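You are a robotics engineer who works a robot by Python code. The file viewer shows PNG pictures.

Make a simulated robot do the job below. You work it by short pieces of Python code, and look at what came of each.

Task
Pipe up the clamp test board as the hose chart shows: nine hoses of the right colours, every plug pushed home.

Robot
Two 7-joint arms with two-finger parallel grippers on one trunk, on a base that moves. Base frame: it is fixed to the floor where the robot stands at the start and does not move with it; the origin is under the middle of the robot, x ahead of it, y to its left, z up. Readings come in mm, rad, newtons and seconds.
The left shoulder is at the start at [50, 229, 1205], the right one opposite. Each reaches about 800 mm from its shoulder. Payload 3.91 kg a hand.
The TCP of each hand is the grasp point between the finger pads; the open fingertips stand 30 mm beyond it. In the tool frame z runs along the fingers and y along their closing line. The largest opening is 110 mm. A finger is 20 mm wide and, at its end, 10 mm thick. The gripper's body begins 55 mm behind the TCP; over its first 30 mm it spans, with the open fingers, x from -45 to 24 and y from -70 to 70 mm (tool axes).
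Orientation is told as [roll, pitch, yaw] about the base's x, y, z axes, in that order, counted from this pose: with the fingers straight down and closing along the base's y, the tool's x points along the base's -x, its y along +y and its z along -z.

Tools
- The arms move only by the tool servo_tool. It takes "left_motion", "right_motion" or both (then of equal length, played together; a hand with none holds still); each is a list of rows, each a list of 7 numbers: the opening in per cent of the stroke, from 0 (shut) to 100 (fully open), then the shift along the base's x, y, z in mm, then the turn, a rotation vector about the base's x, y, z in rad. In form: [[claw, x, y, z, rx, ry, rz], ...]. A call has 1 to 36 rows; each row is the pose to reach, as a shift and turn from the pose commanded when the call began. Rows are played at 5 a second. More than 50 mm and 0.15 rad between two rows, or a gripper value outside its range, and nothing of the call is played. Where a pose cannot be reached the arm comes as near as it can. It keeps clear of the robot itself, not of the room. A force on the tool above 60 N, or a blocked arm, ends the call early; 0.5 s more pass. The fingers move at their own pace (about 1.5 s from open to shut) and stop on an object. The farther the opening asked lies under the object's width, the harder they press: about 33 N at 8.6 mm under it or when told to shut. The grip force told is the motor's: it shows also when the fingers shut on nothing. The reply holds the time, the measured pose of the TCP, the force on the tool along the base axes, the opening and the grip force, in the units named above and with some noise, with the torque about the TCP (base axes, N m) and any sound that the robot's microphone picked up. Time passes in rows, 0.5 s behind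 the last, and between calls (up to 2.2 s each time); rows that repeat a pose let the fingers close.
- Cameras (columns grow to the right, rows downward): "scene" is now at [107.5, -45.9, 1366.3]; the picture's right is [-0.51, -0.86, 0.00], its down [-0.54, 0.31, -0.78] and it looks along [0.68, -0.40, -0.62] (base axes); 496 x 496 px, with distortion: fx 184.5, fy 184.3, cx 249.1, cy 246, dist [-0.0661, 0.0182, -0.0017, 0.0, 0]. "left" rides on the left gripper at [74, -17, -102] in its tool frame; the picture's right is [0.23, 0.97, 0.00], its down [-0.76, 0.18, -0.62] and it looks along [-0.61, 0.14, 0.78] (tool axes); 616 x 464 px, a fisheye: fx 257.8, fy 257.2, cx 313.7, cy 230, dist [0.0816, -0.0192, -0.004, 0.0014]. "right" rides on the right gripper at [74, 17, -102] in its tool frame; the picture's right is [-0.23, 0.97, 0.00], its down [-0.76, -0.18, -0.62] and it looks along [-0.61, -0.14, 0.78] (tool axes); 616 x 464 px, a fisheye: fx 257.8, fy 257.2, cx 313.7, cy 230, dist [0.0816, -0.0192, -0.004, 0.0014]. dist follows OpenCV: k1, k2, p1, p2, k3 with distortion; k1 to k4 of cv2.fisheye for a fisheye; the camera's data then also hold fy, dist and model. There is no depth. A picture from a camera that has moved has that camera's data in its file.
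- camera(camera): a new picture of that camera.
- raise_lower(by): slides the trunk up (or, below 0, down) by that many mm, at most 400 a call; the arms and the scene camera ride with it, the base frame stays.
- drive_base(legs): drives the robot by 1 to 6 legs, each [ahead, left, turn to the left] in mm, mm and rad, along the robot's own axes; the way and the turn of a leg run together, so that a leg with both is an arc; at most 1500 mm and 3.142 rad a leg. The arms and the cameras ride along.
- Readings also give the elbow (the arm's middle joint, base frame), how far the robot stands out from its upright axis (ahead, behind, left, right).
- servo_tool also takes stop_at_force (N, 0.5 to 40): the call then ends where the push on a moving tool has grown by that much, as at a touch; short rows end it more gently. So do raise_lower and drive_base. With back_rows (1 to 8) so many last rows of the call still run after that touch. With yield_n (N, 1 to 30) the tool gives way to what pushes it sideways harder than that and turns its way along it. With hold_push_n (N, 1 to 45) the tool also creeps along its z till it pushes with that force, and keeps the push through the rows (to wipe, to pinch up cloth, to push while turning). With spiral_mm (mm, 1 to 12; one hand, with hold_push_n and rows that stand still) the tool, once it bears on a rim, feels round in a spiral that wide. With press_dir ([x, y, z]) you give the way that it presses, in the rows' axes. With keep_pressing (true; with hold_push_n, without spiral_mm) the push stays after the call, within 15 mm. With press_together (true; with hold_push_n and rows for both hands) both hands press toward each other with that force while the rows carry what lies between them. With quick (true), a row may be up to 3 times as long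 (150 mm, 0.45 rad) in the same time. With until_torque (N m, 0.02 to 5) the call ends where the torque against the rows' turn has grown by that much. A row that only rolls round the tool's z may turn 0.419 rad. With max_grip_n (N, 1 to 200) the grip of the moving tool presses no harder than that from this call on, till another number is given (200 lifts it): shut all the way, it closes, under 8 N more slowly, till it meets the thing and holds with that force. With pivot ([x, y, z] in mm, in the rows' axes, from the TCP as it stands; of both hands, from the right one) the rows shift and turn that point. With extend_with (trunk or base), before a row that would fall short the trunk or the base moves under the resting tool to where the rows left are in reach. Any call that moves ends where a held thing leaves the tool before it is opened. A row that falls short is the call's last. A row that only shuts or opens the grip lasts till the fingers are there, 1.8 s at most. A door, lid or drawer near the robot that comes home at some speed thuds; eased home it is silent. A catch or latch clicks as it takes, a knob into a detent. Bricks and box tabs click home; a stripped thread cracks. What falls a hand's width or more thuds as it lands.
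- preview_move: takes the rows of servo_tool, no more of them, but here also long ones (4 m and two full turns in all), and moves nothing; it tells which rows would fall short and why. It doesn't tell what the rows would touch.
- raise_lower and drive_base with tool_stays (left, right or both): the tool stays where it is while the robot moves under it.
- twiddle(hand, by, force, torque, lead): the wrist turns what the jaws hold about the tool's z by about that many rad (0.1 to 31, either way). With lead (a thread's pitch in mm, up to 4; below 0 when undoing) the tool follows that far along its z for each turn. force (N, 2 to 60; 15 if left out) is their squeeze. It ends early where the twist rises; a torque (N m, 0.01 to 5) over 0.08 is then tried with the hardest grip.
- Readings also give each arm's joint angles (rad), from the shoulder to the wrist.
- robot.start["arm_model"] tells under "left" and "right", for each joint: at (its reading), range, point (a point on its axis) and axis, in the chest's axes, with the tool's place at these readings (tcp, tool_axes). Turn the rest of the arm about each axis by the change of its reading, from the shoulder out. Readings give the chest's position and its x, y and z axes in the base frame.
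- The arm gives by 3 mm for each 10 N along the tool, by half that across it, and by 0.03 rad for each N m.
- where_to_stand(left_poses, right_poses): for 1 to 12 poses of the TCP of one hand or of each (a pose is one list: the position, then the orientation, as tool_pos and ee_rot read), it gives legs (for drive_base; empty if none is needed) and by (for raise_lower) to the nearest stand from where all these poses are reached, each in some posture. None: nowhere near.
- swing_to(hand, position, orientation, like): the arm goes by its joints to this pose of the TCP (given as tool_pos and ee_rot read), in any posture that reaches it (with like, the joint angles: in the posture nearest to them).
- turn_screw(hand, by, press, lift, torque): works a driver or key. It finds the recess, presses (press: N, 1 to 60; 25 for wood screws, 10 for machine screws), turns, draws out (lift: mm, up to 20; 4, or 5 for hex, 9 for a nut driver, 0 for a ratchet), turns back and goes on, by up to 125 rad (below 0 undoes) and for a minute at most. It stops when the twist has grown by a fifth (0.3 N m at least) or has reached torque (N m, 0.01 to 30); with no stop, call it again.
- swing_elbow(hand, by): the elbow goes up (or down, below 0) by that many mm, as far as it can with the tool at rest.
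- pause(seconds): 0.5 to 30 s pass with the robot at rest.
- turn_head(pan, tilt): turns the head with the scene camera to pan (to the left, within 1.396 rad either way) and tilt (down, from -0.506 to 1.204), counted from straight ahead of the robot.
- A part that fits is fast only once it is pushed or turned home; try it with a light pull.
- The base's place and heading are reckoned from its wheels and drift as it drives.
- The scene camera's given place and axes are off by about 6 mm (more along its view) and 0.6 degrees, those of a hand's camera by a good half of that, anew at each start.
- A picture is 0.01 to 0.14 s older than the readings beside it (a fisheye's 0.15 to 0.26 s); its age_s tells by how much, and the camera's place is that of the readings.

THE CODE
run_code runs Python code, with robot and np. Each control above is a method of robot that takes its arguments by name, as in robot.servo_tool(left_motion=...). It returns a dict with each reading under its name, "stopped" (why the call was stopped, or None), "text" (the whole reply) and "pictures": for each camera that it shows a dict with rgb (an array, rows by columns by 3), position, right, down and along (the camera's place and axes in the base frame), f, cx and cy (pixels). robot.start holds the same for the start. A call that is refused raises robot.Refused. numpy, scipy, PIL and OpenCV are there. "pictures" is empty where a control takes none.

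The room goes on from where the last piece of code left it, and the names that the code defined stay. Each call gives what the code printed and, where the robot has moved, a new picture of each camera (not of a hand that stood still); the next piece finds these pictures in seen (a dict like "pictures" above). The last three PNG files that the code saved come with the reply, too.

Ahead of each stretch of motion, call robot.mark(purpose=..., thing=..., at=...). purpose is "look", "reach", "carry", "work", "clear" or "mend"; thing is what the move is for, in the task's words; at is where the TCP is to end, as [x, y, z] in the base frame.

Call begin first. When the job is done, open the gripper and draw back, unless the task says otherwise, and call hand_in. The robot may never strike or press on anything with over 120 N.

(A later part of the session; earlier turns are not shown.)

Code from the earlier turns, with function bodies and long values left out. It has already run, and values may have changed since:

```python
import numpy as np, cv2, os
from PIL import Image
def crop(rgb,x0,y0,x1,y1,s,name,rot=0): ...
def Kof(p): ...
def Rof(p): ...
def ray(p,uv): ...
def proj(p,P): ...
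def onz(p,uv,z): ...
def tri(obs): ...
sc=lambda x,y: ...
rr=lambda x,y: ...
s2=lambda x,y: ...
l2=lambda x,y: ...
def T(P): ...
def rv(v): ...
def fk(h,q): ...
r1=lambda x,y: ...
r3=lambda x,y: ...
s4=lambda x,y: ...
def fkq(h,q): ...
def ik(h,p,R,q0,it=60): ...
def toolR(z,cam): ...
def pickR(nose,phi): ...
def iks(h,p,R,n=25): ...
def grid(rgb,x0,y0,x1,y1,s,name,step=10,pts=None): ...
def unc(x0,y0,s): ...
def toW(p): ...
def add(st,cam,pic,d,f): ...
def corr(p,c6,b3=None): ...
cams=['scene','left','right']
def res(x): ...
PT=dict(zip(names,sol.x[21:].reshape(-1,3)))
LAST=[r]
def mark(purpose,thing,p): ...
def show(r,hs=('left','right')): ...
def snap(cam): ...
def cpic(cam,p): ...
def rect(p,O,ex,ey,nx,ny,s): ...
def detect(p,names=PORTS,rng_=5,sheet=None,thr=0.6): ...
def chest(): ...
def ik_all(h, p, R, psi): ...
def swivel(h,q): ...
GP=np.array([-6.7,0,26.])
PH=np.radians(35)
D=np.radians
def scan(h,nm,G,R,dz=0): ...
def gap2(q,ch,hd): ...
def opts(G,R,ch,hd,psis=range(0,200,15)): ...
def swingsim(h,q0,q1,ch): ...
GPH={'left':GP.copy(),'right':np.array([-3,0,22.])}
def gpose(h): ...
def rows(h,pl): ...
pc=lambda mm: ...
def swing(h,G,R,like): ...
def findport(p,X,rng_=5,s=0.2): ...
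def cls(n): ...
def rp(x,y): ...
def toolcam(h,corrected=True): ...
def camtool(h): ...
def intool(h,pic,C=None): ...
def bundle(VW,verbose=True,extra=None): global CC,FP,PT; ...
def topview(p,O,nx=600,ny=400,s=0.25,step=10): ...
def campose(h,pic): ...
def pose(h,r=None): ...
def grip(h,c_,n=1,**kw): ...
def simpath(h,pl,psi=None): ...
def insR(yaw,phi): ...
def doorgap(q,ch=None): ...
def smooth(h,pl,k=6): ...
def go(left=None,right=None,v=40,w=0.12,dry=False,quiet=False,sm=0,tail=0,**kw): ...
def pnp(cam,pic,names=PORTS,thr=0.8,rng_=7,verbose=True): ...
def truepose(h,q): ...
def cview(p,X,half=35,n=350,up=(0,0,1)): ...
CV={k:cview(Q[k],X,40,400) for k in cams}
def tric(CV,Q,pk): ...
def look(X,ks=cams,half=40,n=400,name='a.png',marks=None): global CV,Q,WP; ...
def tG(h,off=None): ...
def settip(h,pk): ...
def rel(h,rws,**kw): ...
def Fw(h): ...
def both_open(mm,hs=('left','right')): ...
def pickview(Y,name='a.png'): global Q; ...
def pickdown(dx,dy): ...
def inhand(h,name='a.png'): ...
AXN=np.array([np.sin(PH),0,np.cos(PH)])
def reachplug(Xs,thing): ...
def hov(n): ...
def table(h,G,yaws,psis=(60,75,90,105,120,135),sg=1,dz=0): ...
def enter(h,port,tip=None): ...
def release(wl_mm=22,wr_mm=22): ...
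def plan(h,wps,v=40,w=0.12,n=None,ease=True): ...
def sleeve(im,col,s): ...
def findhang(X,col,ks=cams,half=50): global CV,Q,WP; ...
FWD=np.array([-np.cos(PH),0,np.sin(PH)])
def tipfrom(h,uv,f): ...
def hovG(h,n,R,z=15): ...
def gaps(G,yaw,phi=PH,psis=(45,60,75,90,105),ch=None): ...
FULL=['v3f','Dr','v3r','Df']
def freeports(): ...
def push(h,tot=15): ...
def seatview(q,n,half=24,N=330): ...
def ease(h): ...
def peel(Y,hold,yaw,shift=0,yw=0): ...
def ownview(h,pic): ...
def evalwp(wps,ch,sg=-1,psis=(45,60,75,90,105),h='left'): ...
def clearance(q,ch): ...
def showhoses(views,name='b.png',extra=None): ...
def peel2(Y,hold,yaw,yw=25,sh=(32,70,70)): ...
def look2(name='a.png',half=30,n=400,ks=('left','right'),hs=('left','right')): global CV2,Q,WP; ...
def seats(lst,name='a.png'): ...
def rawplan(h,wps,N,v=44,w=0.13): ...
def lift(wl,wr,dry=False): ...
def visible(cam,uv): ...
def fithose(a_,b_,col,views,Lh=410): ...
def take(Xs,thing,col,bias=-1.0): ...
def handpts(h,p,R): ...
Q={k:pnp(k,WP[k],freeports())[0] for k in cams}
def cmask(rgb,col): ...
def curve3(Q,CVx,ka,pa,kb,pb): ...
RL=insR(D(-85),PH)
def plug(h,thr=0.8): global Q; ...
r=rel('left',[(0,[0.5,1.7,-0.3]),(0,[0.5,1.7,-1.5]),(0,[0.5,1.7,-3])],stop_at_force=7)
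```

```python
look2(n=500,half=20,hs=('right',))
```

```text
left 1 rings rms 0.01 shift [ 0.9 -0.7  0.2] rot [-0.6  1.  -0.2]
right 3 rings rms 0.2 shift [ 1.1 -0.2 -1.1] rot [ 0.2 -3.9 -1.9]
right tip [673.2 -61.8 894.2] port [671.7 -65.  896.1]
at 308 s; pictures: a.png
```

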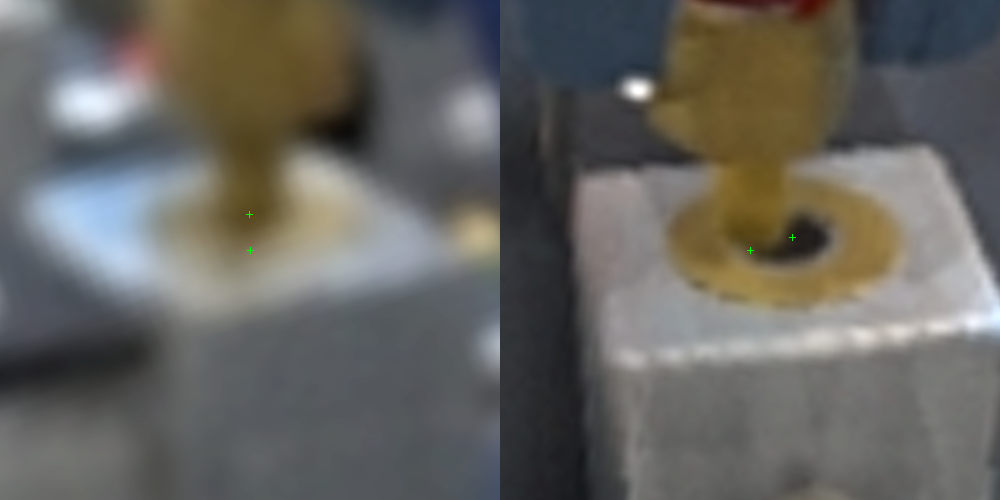

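```python
r=rel('right',[(0,[-1.5,-2.9,0.3]),(0,[-1.5,-2.9,-2.5]),(0,[-1.5,-2.9,-5])],stop_at_force=7)
if r['stopped'] is None and Fw('right')[2]<4:
    if push('right',15):
        ease('right');FULL.append('Cf');print('right home')
else: look2(n=500,half=20,hs=('right',))
```

```text
right t 309.3 G [669.2 -63.3 922.5] F [-0.6  1.9  3.8] w 12.7 | None []
right t 310.7 G [669.9 -62.6 915.4] F [-2.3 -3.9 24.6] w 12.7 | None ['heard: snap']
right t 311.4 G [669.7 -61.7 915. ] F [1.1 0.3 0.7] w 12.7 | None []
right home
at 311 s; pictures: scene, right
```

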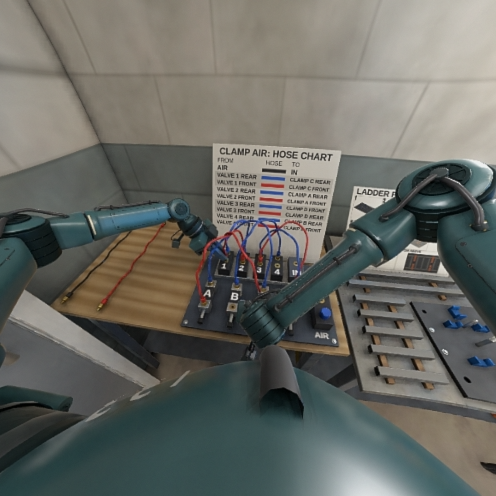

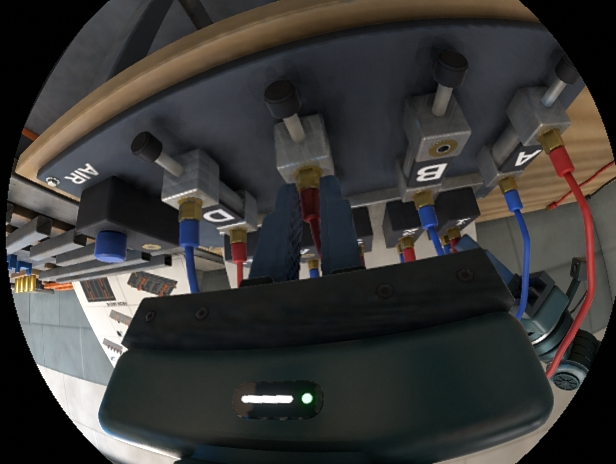

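```python
mark('clear','red hose valve 1 front to clamp C front',pose('left')[0])
release(20,24)
seats([('left','v1f'),('left','v1r'),('left','Ar'),('left','Af'),('right','Cf'),('right','Df'),('right','Dr'),('right','Br')])
```

```text
open 20.1 23.6 None [-0.5 -0.2  0.6] [-0.2 -0.3 -0.6]
left 1 rings rms 0.01 shift [ 1.  -0.8  0.2] rot [-0.6  1.1 -0.1]
right 2 rings rms 0.02 shift [ 2.  -2.6  0.7] rot [-1.6 -0.7 -1.6]
at 312 s; pictures: scene, right, left, a.png
```

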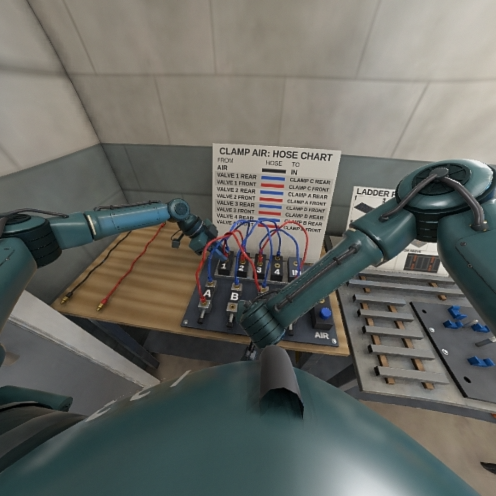

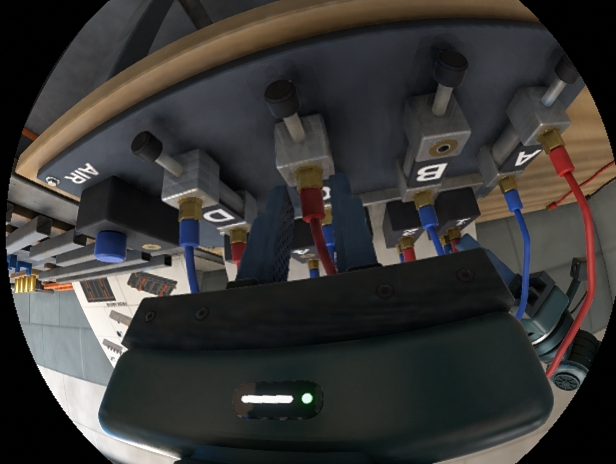

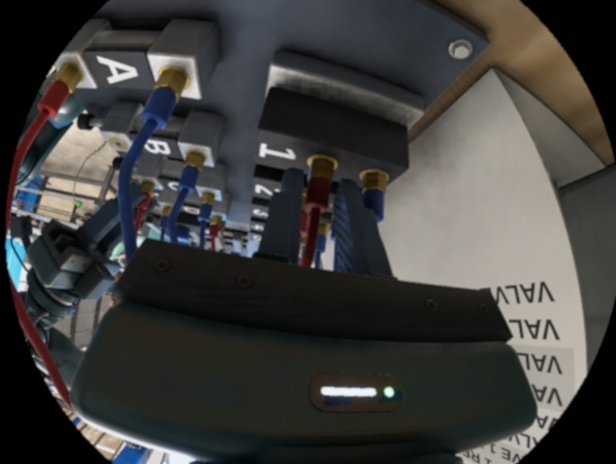

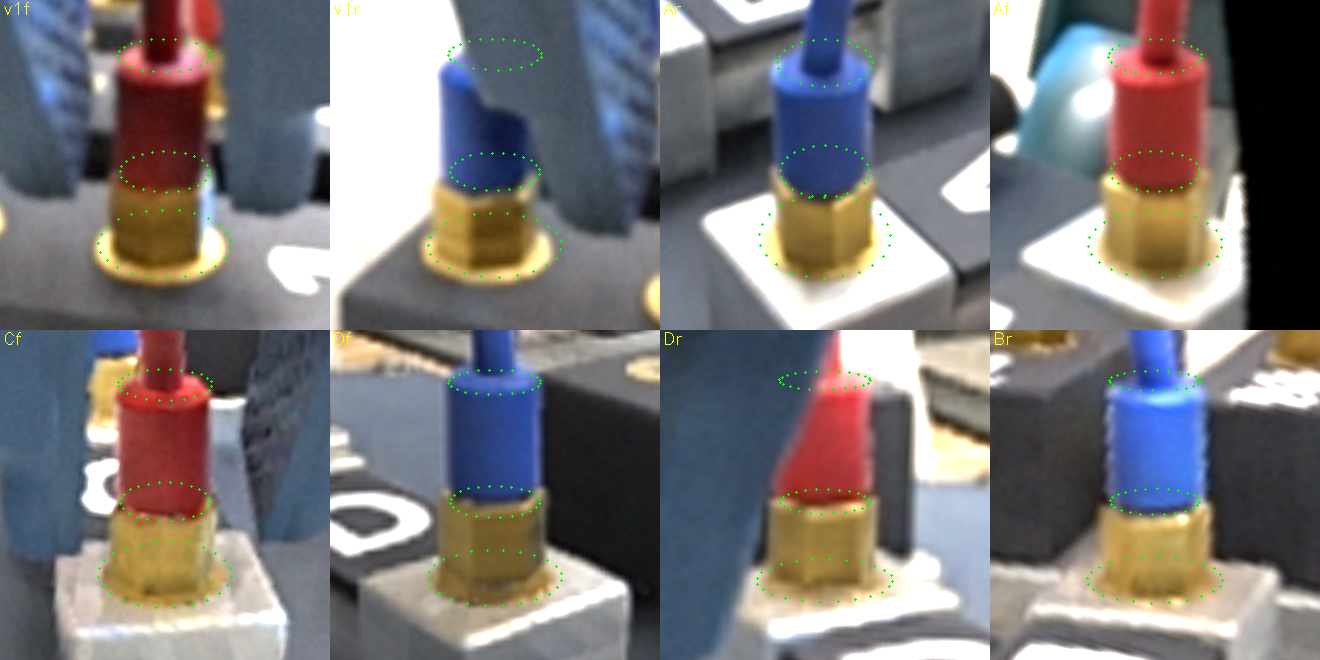

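```python
Gl,Rl=gpose('left');Gr,Rr=gpose('right')
R0r=insR(0,PH)
Rp4=pickR([-np.cos(D(-4)),-np.sin(D(-4)),0],PH)
wl=[(Gl-55*Rl[:,2]+[0,8,-5],RL,pc(20),3),([858,205,1010],insR(D(-58),D(20)),pc(22)),([770,330,1000],insR(D(-25),D(-20)),pc(23)),([675,405,935],Rp4,pc(23)),([637,440,878],Rp4,pc(23),3)]
GD=PT['Df']+[0,0,22.5]
wr=[(Gr-55*Rr[:,2],R0r,pc(26),4),(GD-60*R0r[:,2],R0r,pc(28)),(GD-28*R0r[:,2],R0r,pc(28),3)]
evalwp(wl,chest())
pls=go(left=wl,right=wr,v=36,dry=True,sm=1,tail=2)
```

```text
[830. 115. 974.]        -         144( 2.5 -0.8)  127( 2.2 -1.0)  122( 2.0 -1.1)  125( 1.8 -1.3)
   [ 858  205 1010]  159( 2.5 -0.8)  130( 2.2 -0.9)  112( 1.9 -1.1)  106( 1.7 -1.2)  110( 1.5 -1.4)
   [ 770  330 1000]  156( 2.1 -1.4)  131( 1.9 -1.6)  115( 1.7 -1.7)  110( 1.5 -1.9)        -       
   [675 405 935]  157( 2.1 -2.0)        -               -               -               -       
   [637 440 878]  135( 2.0 -1.9)  124( 1.7 -2.0)        -               -               -       
26 rows every row is in reach
  gaps {60: 124, 75: 114, 90: 108}
at 312 s; pictures: scene
```

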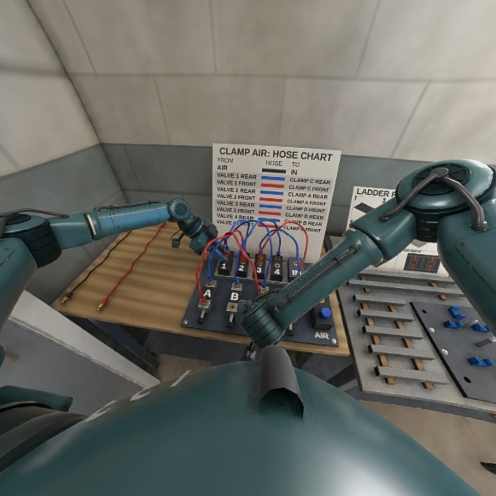

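```python
mark('reach','red hose for valve 4 front to clamp B front',np.array([637,440,878])-Rp4@GP)
r=go(left=wl,right=wr,v=36,sm=1,tail=2)
pickview(440,'b.png')
seats([('right','Cf'),('right','Df'),('right','Dr'),('right','Cr')])
Q['right']=pnp('right',snap('right'),freeports())[0];print(tG('right'),GD)
```

```text
t 317.3 stopped: None chest [ 293.2  -67.2 1224.9]
  left [652.3 438.8 899.8] z [-0.816  0.059 -0.575] x [-0.574  0.04   0.818] F [-0.1  0.1  1. ] M [ 0.01 -0.02 -0.02] w 22.2 0.0 elb [ 567.  375. 1176.] q [1.415, 0.798, -2.278, 0.789, 1.943, -1.878, -0.194]
  right [ 642.2 -150.4  961.5] z [ 0.576  0.002 -0.817] x [-0.817 -0.003 -0.576] F [-0.8  0.3 -0.2] M [ 0.01 -0.01  0.01] w 27.7 0.3 elb [ 637. -367. 1292.] q [1.841, 0.29, -2.276, 2.388, 0.738, -1.335, 2.323]
  >> left joints allow a turn about the tool's z of: [2.793, -3.142]
  >> right joints allow a turn about the tool's z of: [2.443, -5.76]
   left G [635.  440.  879.4] aim [637 440 878] psi 47
   right G [ 657.4 -150.4  945.2] aim [ 657.1 -149.7  941.5] psi 60
   doorgap 131
right 2 rings rms 0.01 shift [ 1.3 -2.6 -0.7] rot [-0.8 -1.9 -1.2]
right 2 rings rms 0.01 shift [ 1.3 -2.6 -0.7] rot [-0.8 -1.9 -1.2]
[ 658.6128 -153.2879  944.5658] [ 673.2047 -149.7186  918.5927]
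at 317 s; pictures: scene, right, left, b.png, a.png
```

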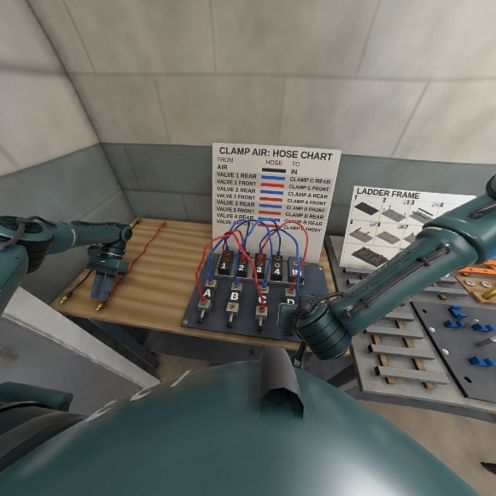

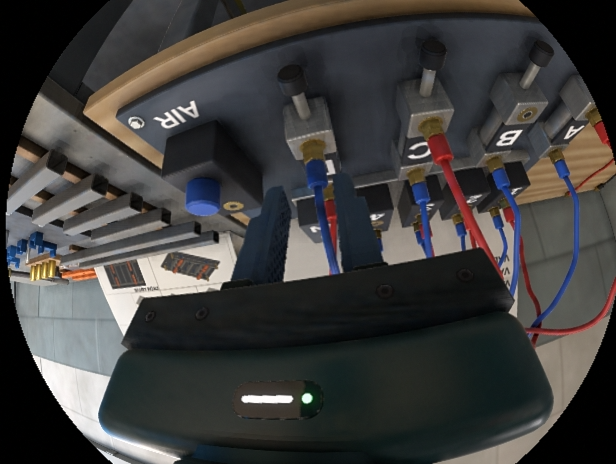

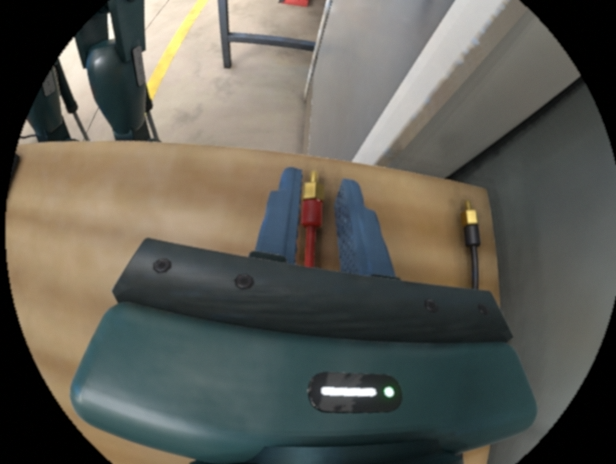

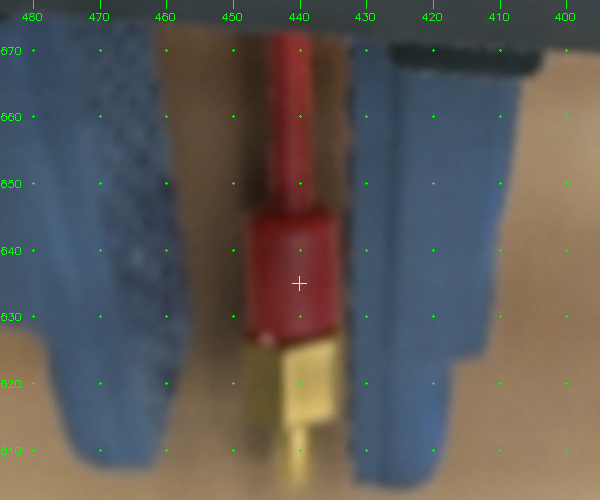

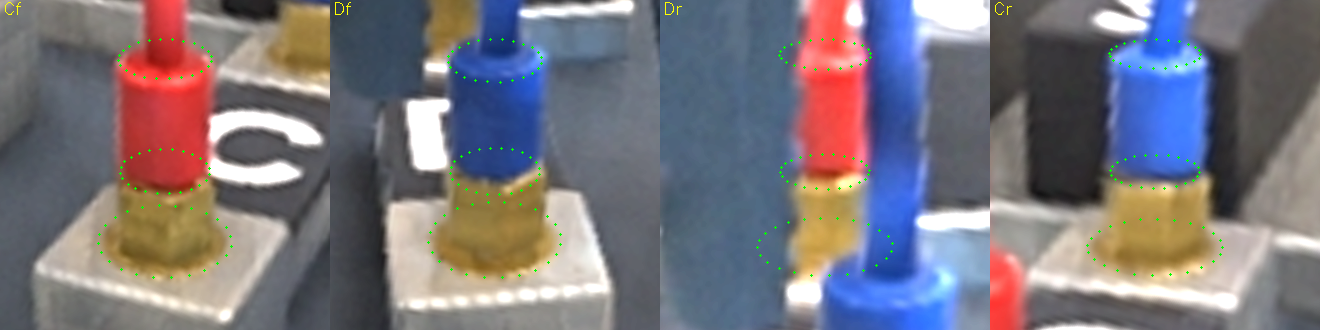

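```python
G,R=gpose('right');d=GD-tG('right')
mark('mend','high plug on clamp D front',pose('right')[0]+d)
r=rel('right',[(pc(28),d*[.35,.7,.35]),(pc(28),d*[.7,1,.7]),(pc(28),d),(pc(28),d)],stop_at_force=5)
Q['right']=pnp('right',snap('right'),freeports())[0];print(tG('right'),GD)
seats([('right','Cf'),('right','Df'),('right','Dr'),('right','Cr')])
```

```text
right t 318.9 G [ 673.1 -146.   916.9] F [-0.6  0.2 -0.3] w 27.7 | None []
right 2 rings rms 0.02 shift [-1.5 -1.4  1.7] rot [-1.3 -0.7 -1.7]
[ 671.6387 -147.6076  918.7631] [ 673.2047 -149.7186  918.5927]
right 2 rings rms 0.02 shift [-1.5 -1.4  1.7] rot [-1.3 -0.7 -1.7]
at 319 s; pictures: scene, right, a.png
```

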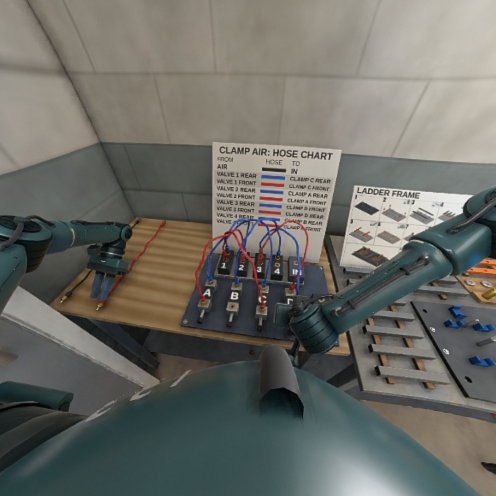

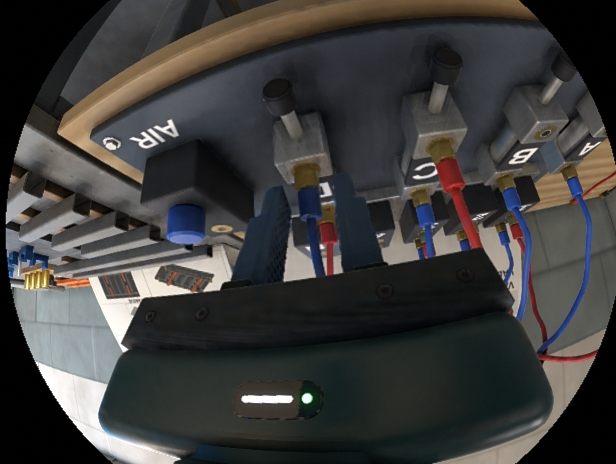

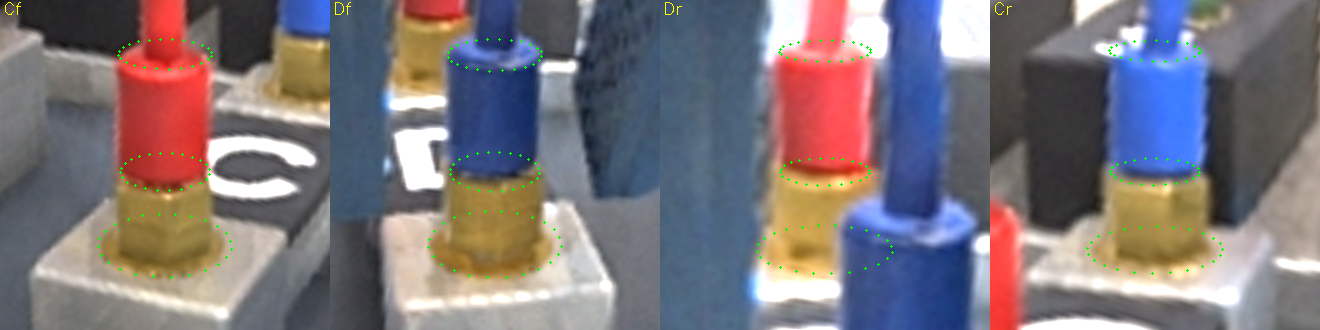

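```python
r=rel('right',[(pc(22),[1.2,-2.0,0]),(pc(18),[1.2,-2.0,0])])
r=grip('right',0)
sn=push('right',11.5);print(sn)
ease('right')
r=grip('right',pc(26))
seats([('right','Cf'),('right','Df'),('right','Dr'),('right','Cr')])
```

```text
right t 319.5 G [ 672.9 -148.5  917.5] F [ 0.2  0.3 -0.3] w 17.7 | None []
t 320.0 stopped: None chest [ 294.   -68.1 1224. ]
  right [ 657.7 -148.2  933.9] z [ 0.577 -0.    -0.817] x [-0.817 -0.    -0.577] F [-0.2  0.8 -0.4] M [0.09 0.05 0.01] w 13.8 33.1 elb [ 638. -376. 1256.] q [1.737, 0.311, -2.278, 2.299, 0.661, -1.33, 2.269]
  >> right joints allow a turn about the tool's z of: [2.443, -5.585]
right t 321.6 G [ 672.6 -148.2  914. ] F [-0.8 -2.2 21.8] w 13.7 | None []
False
right t 322.1 G [ 671.9 -148.   915.5] F [-1.6  0.8  5.5] w 12.6 | None []
t 323.1 stopped: None chest [ 292.3  -68.  1229.9]
  right [ 658.8 -146.4  932.9] z [ 0.572  0.003 -0.821] x [-0.821 -0.    -0.572] F [ 0.9 -0.2  0.3] M [-0.01  0.    0.01] w 26.3 0.1 elb [ 642. -395. 1248.] q [1.663, 0.351, -2.232, 2.285, 0.635, -1.365, 2.211]
  >> right joints allow a turn about the tool's z of: [2.443, -5.585]
right 2 rings rms 0.01 shift [-0.1 -2.9 -0.9] rot [-0.  -2.1 -0.2]
at 323 s; pictures: scene, a.png
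```

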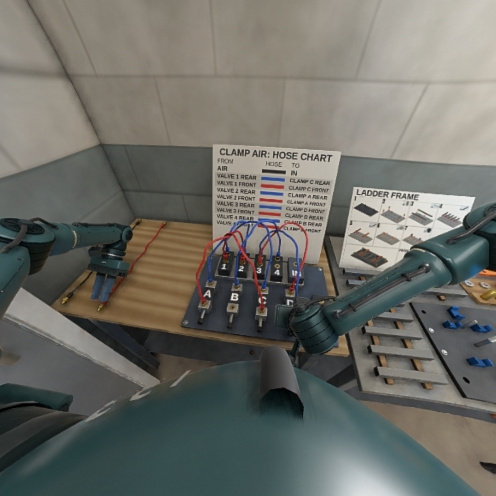

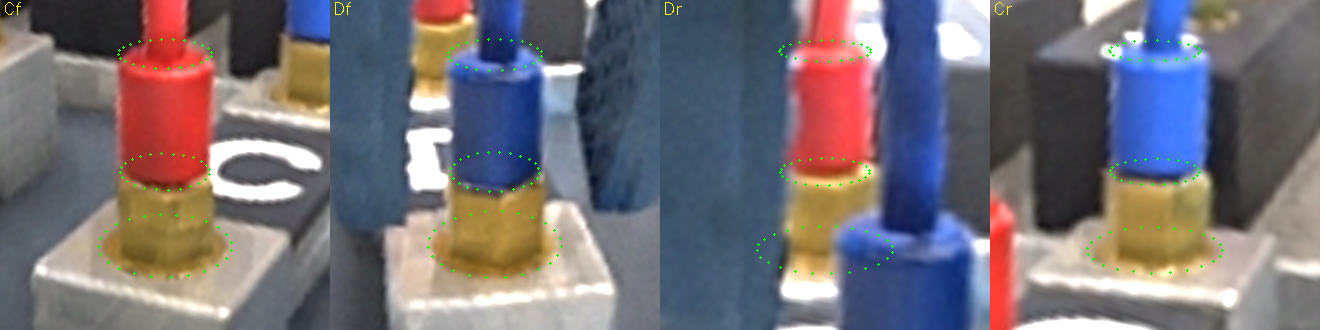

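```python
pickview(440,'b.png');print(gpose('left')[0])
G=gpose('left')[0]
mark('reach','near plug of the red hose',pose('left')[0]+[636.5-G[0],441-G[1],858-G[2]])
```

```text
[634.8184 440.0794 879.8177]
at 323 s; pictures: b.png
```

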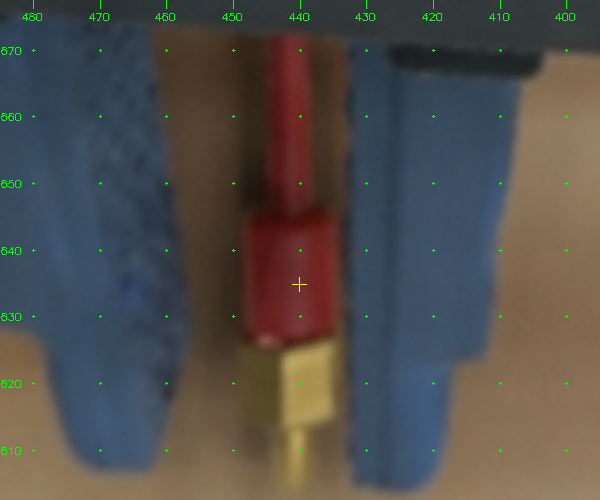

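```python
Image.fromarray(topview(Q['left'],[660,570,858.5],600,700,0.25)).save('c.png')
QB=Q['left']
r=pickdown(1.3,1.0)
r=grip('left',0)
t_=inhand('left')
```

```text
left t 325.1 G [637.7 441.6 855.8] F [0.  0.3 0.4] w 22.2 | stopped in row 6 (left hand): the force on the tool changed by as much as was asked; the commanded pose now lies on the row's line, as far along as the tool got []
t 325.7 stopped: None chest [ 292.3  -68.  1229.9]
  left [655.1 440.4 876.4] z [-0.816  0.059 -0.576] x [-0.574  0.041  0.818] F [ 0.3 -0.6  0.6] M [-0.02 -0.02  0.03] w 12.1 32.9 elb [ 573.  354. 1152.] q [1.304, 0.733, -2.234, 0.639, 1.937, -1.859, -0.255]
  >> left joints allow a turn about the tool's z of: [2.618, -3.316]
at 326 s; pictures: scene, left, c.png, a.png
```

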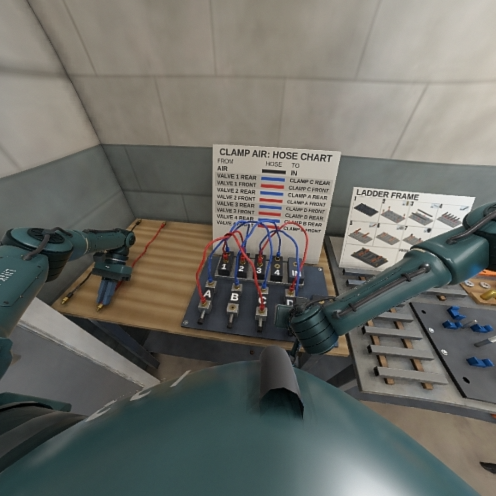

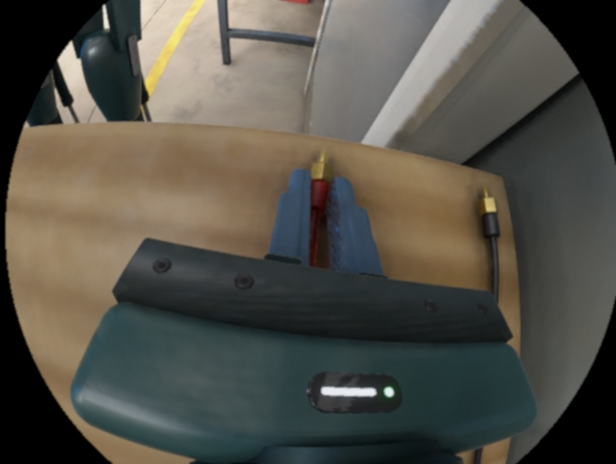

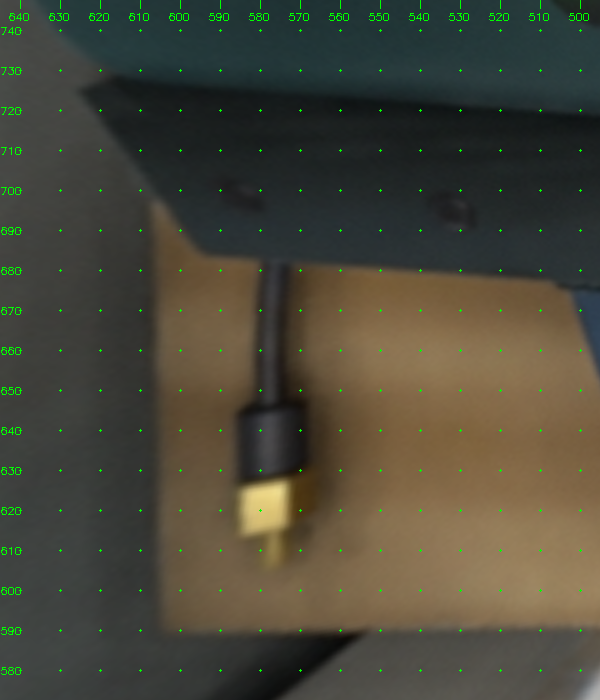

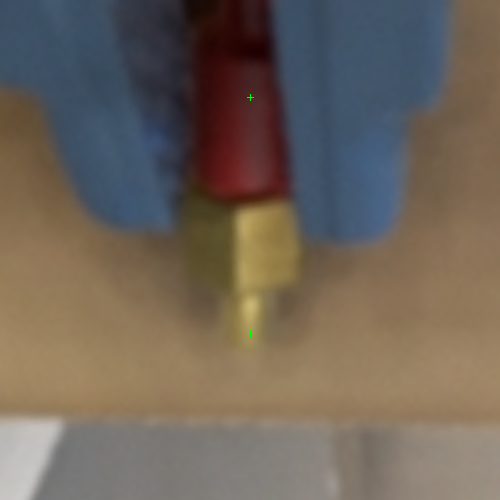

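```python
wl=peel2(440,[738,70,1490],-26,yw=22,sh=(38,90,85))
Gr,Rr=gpose('right')
wr=[(Gr-60*Rr[:,2],R0r,pc(26),4),([650,-135,1100],insR(D(20),PH),pc(40)),([720,-90,1175],insR(D(45),PH),pc(50)),([785,-45,1173],insR(D(60),PH),pc(50))]
for x in wl: print(np.round(x[0]))
evalwp(wl,chest())
lift(wl,wr,dry=True)
```

```text
[675 402 962]
[ 762  350 1080]
[ 862  355 1155]
[ 958.  414. 1185.]
[ 953.  409. 1240.]
[ 830  245 1445]
[ 738   70 1490]
   [675 402 962]        -         103( 1.9 -1.9)   87( 1.7 -2.0)        -               -       
   [ 762  350 1080]  146( 2.3 -1.5)  120( 2.1 -1.7)   96( 1.9 -1.8)   86( 1.7 -1.9)        -       
   [ 862  355 1155]  158( 2.3 -1.2)  131( 2.1 -1.3)  113( 1.8 -1.4)   96( 1.6 -1.6)  100( 1.4 -1.8)
   [ 958.  414. 1185.]  161( 2.1 -0.9)  141( 1.8 -1.0)  126( 1.6 -1.1)  119( 1.4 -1.2)  120( 1.2 -1.4)
   [ 953.  409. 1240.]  171( 2.2 -1.0)  153( 1.9 -1.1)  139( 1.7 -1.2)  131( 1.4 -1.3)  131( 1.2 -1.4)
   [ 830  245 1445]        -         195( 2.4 -1.4)  171( 2.2 -1.5)  155( 1.9 -1.6)  150( 1.7 -1.8)
   [ 738   70 1490]        -         226( 2.4 -1.5)  205( 2.2 -1.6)  201( 2.0 -1.8)  211( 1.8 -1.9)
max step 43.4 0.121
right hand would fall short: row 16, 17, 18, 19 (row 16: joint 4 at its end (1 is at the shoulder); short by 15.0 mm and 0.035 rad; another posture of the arm reaches the last pose; with extend_with the robot looks for a place from which the rows are in reach) {60: 101, 75: 84, 90: 82}
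at 326 s; pictures: scene
```

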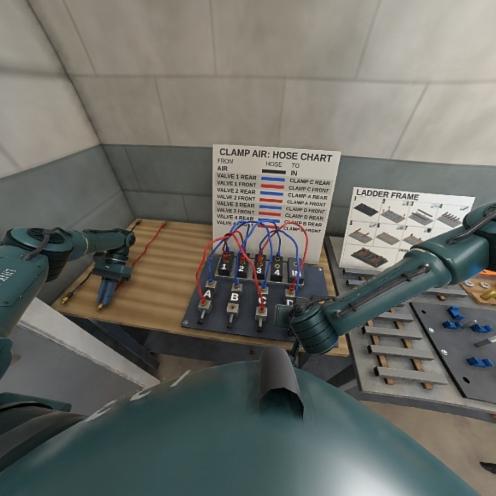

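```python
wr=[(Gr-60*Rr[:,2],R0r,pc(26),4),([655,-105,1060],insR(D(22),PH),pc(36)),([700,-65,1160],insR(D(45),PH),pc(50)),([785,-45,1173],insR(D(60),PH),pc(50))]
mark('carry','red hose for valve 4 front to clamp B front',np.array(wl[-1][0])-wl[-1][1]@GP)
r=lift(wl,wr)
if r is not None:
    LAST[0]=robot.pause(seconds=4)
    Xs=findhang([833,30,1173],'red')
```

```text
max step 43.4 0.121
every row is in reach {60: 101, 75: 84, 90: 82}
t 333.4 stopped: None chest [ 292.   -67.7 1230.6]
  left [ 720.1   77.8 1505. ] z [ 0.511 -0.254 -0.821] x [-0.739  0.358 -0.571] F [-0.8 -0.  -1. ] M [0.01 0.05 0.02] w 12.1 33.0 elb [ 493.  310. 1459.] q [2.56, 0.559, -1.562, 1.271, 2.046, -1.721, 0.429]
  right [ 776.1  -58.4 1189.7] z [ 0.288  0.493 -0.821] x [-0.409 -0.712 -0.571] F [-0.9 -0.  -0.5] M [-0.02  0.02 -0.01] w 49.2 0.0 elb [ 605. -432. 1337.] q [1.974, 0.504, -1.705, 1.756, 1.803, -0.977, 0.218]
  >> left joints allow a turn about the tool's z of: [3.491, -2.793]
  >> right joints allow a turn about the tool's z of: [3.316, -3.142]
['scene', 'left', 'right'] [ 831.1   24.1 1170.4] [array([ 0.2, -0.2]), array([ 0.2, -0.2]), array([ 0. , -0.3])]
at 339 s; pictures: scene, right, left, a.png
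```

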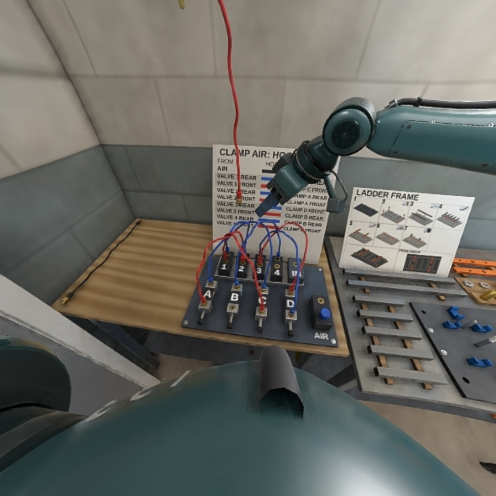

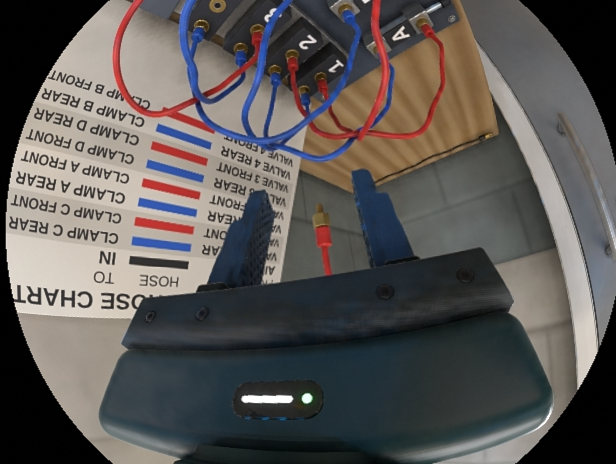

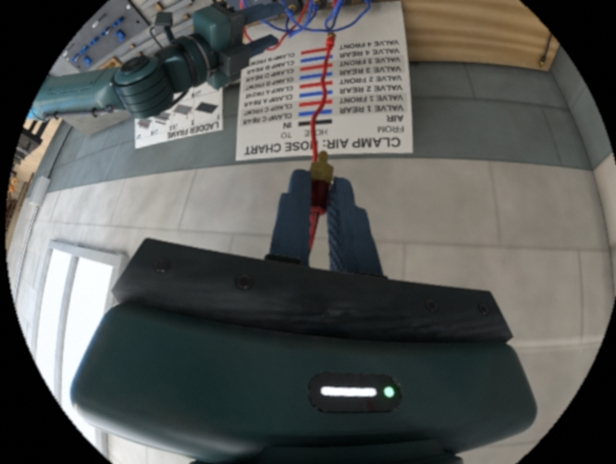

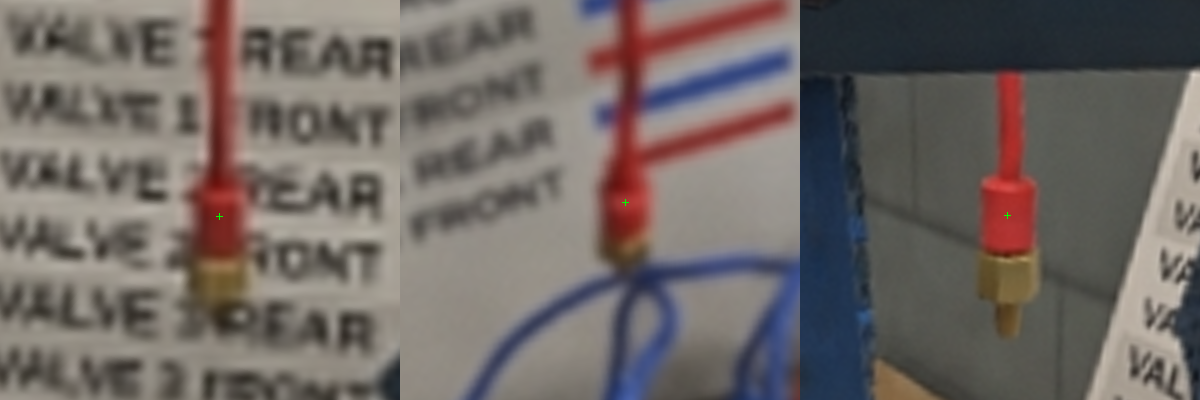

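```python
ok=take(Xs,'red hose','red',bias=-0.5);print(ok)
```

```text
left 1 rings rms 0.02 shift [0.4 0.4 0. ] rot [-0.9  1.1  0.9]
right no rings
sleeve in own view None
False
at 341 s; pictures: scene, right, b.png
```

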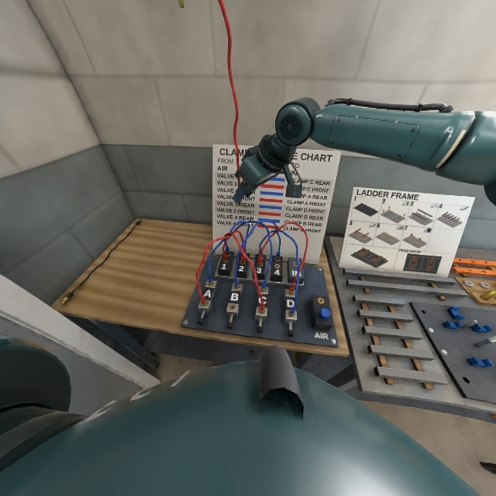

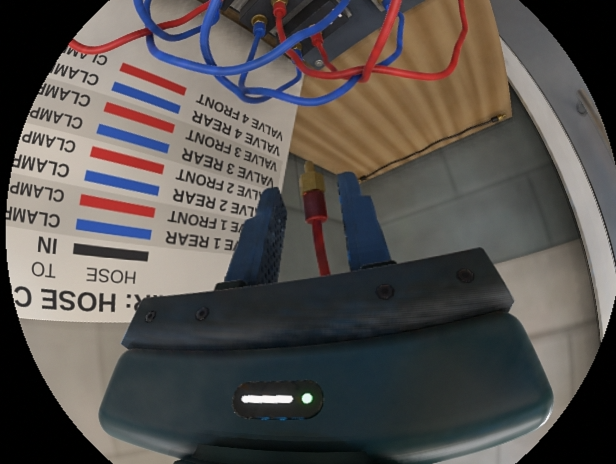

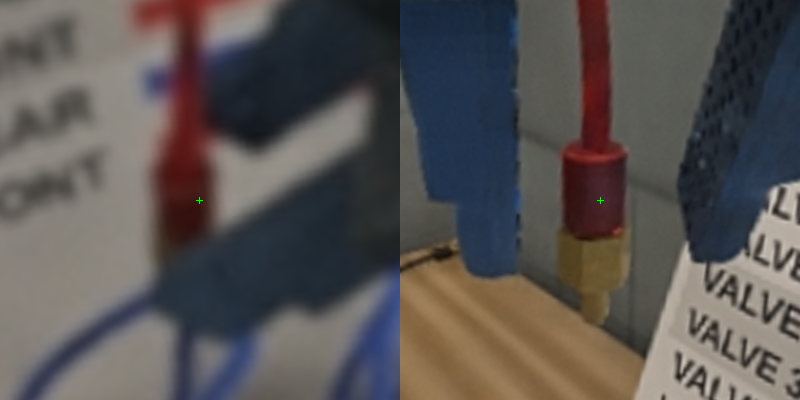

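```python
G,R=gpose('right');d=R@FWD*2.0
r=rel('right',[(pc(22),d),(pc(20),d)])
r=grip('right',0)
look(lambda:tG('right'),ks=['left','right'],half=40,n=560,marks=lambda:[tG('right'),tG('right',GPH['right']+33.5*AXN)])
t_=inhand('left','b.png')
```

```text
right t 341.6 G [ 833.2   25.1 1168.6] F [ 0.7 -0.3  0.2] w 20.4 | None []
t 342.2 stopped: None chest [ 293.8  -69.  1229. ]
  right [ 825.8   12.  1184.9] z [ 0.285  0.497 -0.82 ] x [-0.41  -0.71  -0.573] F [ 0.7 -0.   0.5] M [-0.01 -0.02  0.  ] w 11.9 33.1 elb [ 632. -348. 1333.] q [1.913, 0.237, -1.696, 1.412, 1.833, -0.976, 0.129]
  >> right joints allow a turn about the tool's z of: [3.316, -3.142]
left 1 rings rms 0.02 shift [0.4 0.4 0. ] rot [-0.9  1.1  0.9]
right no rings
at 342 s; pictures: scene, right, a.png, b.png
```

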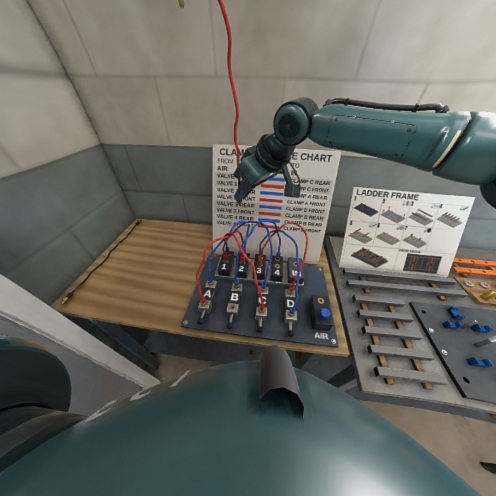

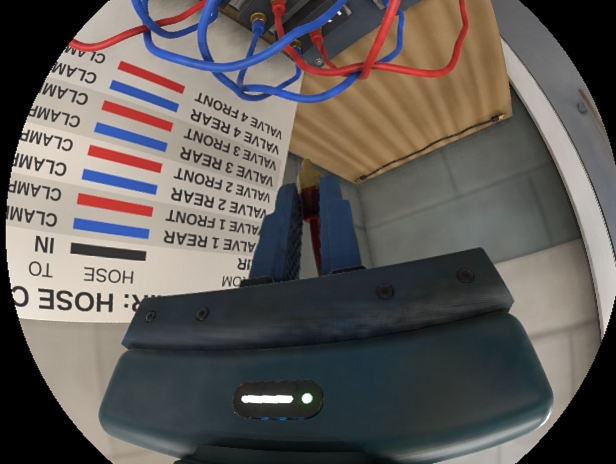

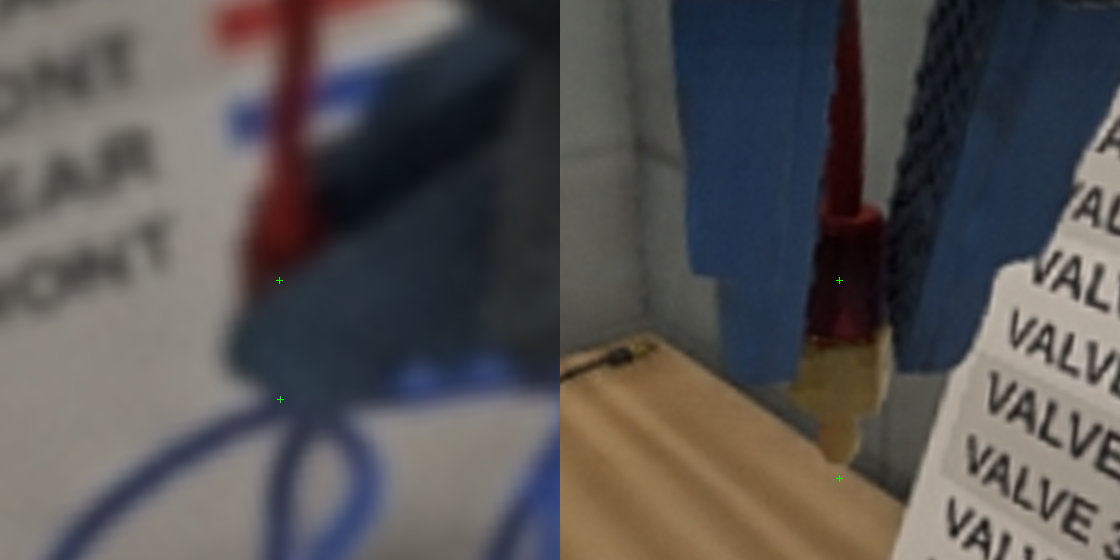

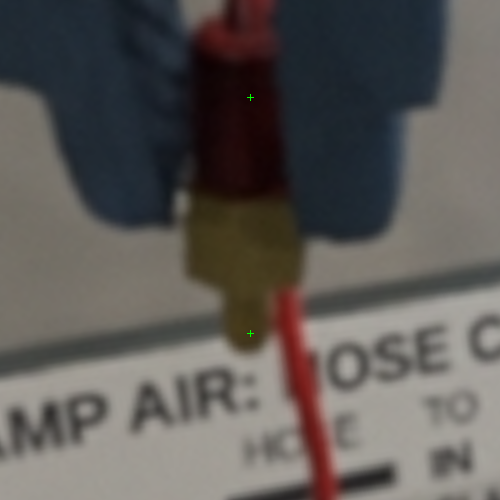

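```python
NT={'left':GP+31.9*AXN-2.6*FWD,'right':tipfrom('right',CV['right'][1](279,462),-0.6)}
job=dict(left='Bf',right='v4f')
WP={k:snap(k) for k in cams};Q={k:pnp(k,WP[k],freeports())[0] for k in cams}
CVx={k:cview(Q[k],np.array([790,-70,1000.]),220,700) for k in cams}
Image.fromarray(np.hstack([CVx[k][0] for k in cams])).save('a.png')
```

```text
right tip in tool [14.8  0.1 46.4] along 30.2
scene 3 rings rms 0.03 shift [ 0.  -0.2  0. ] rot [ 0.2  0.1 -1. ]
left 1 rings rms 0.02 shift [0.4 0.4 0. ] rot [-0.9  1.1  0.9]
right no rings
at 342 s; pictures: none, as the robot has not moved
```

View /tmp/a.png

```text
The path /tmp/a.png does not exist. Please provide a valid path.
```

```python
import os
print(os.getcwd())
Image.fromarray(np.hstack([CVx[k][0] for k in cams])).save('d.png')
```

```text
/workdir/runs/start0
at 342 s; pictures: none, as the robot has not moved
```

```python
Image.fromarray(np.hstack([CVx[k][0] for k in ['scene','left']])).save('a.png')
Image.fromarray(CVx['right'][0]).save('b.png')
```

```text
at 342 s; pictures: a.png, b.png
```

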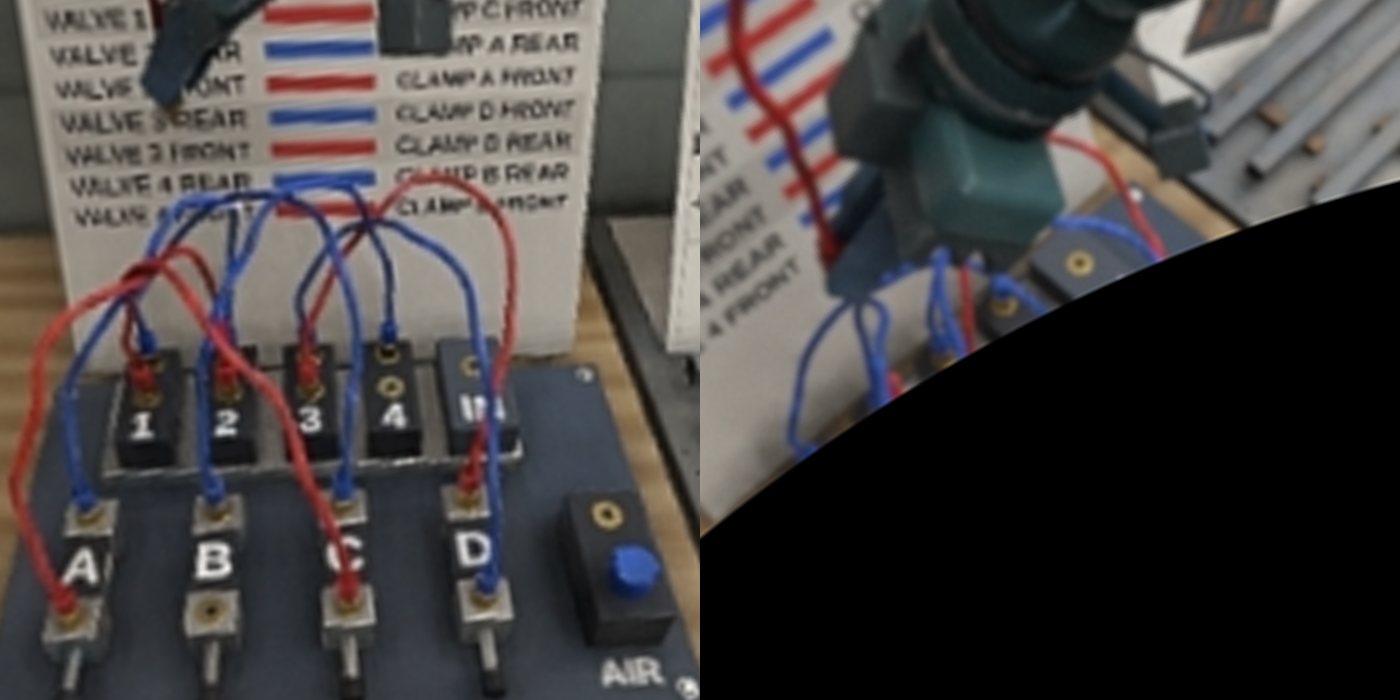

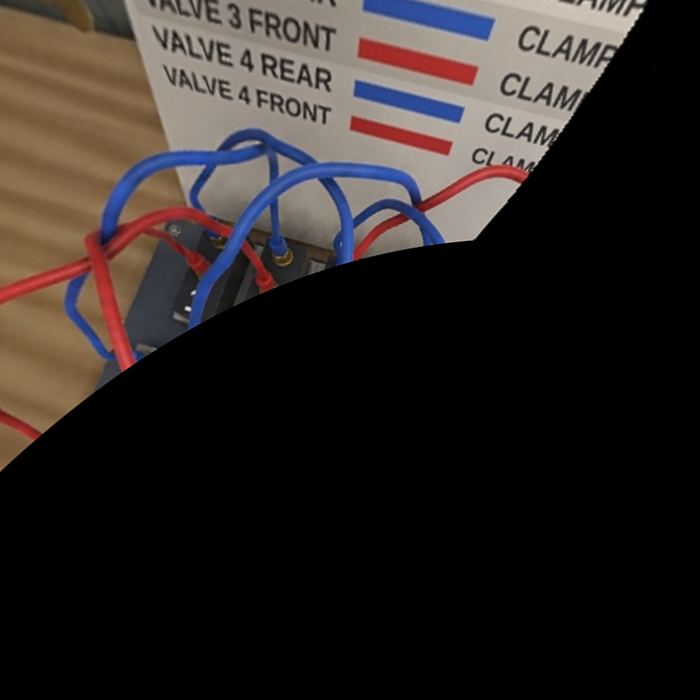

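```python
print('red D');curve3(Q,CVx,'left',[(352,136),(385,146),(412,167),(430,200),(450,235)],'scene',[(308,345),(335,270),(375,215),(405,185),(430,178),(470,188),(500,215),(512,255),(512,320),(500,390),(480,450)])
print('blue D');curve3(Q,CVx,'left',[(360,219),(395,219),(425,228),(455,252)],'scene',[(300,310),(305,280),(335,240),(375,220),(415,232),(455,260),(478,310),(488,380),(494,450),(492,560)])
print('blue D r');curve3(Q,CVx,'right',[(338,245),(355,218),(385,203),(415,212),(435,235)],'scene',[(300,310),(305,280),(335,240),(375,220),(415,232),(455,260),(478,310),(488,380),(494,450),(492,560)])
print('v4r-Br');curve3(Q,CVx,'right',[(420,215),(412,185),(380,173),(330,169),(280,185),(240,230),(205,290)],'scene',[(388,325),(388,270),(375,225),(350,186),(300,184),(270,205),(245,260),(215,330),(203,410),(208,480)])
print('v1f-Cf');curve3(Q,CVx,'right',[(93,240),(105,290),(122,350)],'scene',[(130,320),(128,290),(155,265),(185,290),(220,340),(270,390),(305,470),(345,565)])
```

```text
red D
(352, 136) [[881.0, -162.0, 1047.0], [904.0, -185.0, 1005.0]]
(385, 146) []
(412, 167) [[810.0, -139.0, 1105.0], [835.0, -170.0, 1051.0]]
(430, 200) [[775.0, -113.0, 1136.0], [821.0, -174.0, 1025.0]]
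(450, 235) [[748.0, -96.0, 1153.0], [800.0, -172.0, 1009.0]]
blue D
(360, 219) [[827.0, -116.0, 1058.0], [880.0, -170.0, 944.0]]
(395, 219) []
(425, 228) []
(455, 252) [[755.0, -113.0, 1109.0], [770.0, -137.0, 1063.0]]
blue D r
(338, 245) []
(355, 218) []
(385, 203) [[888.0, -63.0, 1009.0]]
(415, 212) [[872.0, -83.0, 1035.0]]
(435, 235) [[852.0, -97.0, 1050.0]]
v4r-Br
(420, 215) [[864.0, -87.0, 1045.0]]
(412, 185) [[871.0, -78.0, 1058.0]]
(380, 173) [[860.0, -63.0, 1075.0]]
(330, 169) [[848.0, -43.0, 1085.0], [1150.0, 81.0, 655.0]]
(280, 185) []
(240, 230) []
(205, 290) [[770.0, -35.0, 1132.0], [777.0, -19.0, 1099.0]]
v1f-Cf
(93, 240) []
(105, 290) [[773.0, 56.0, 1047.0], [768.0, 29.0, 1083.0]]
(122, 350) [[747.0, 13.0, 1081.0]]
at 342 s; pictures: none, as the robot has not moved
```

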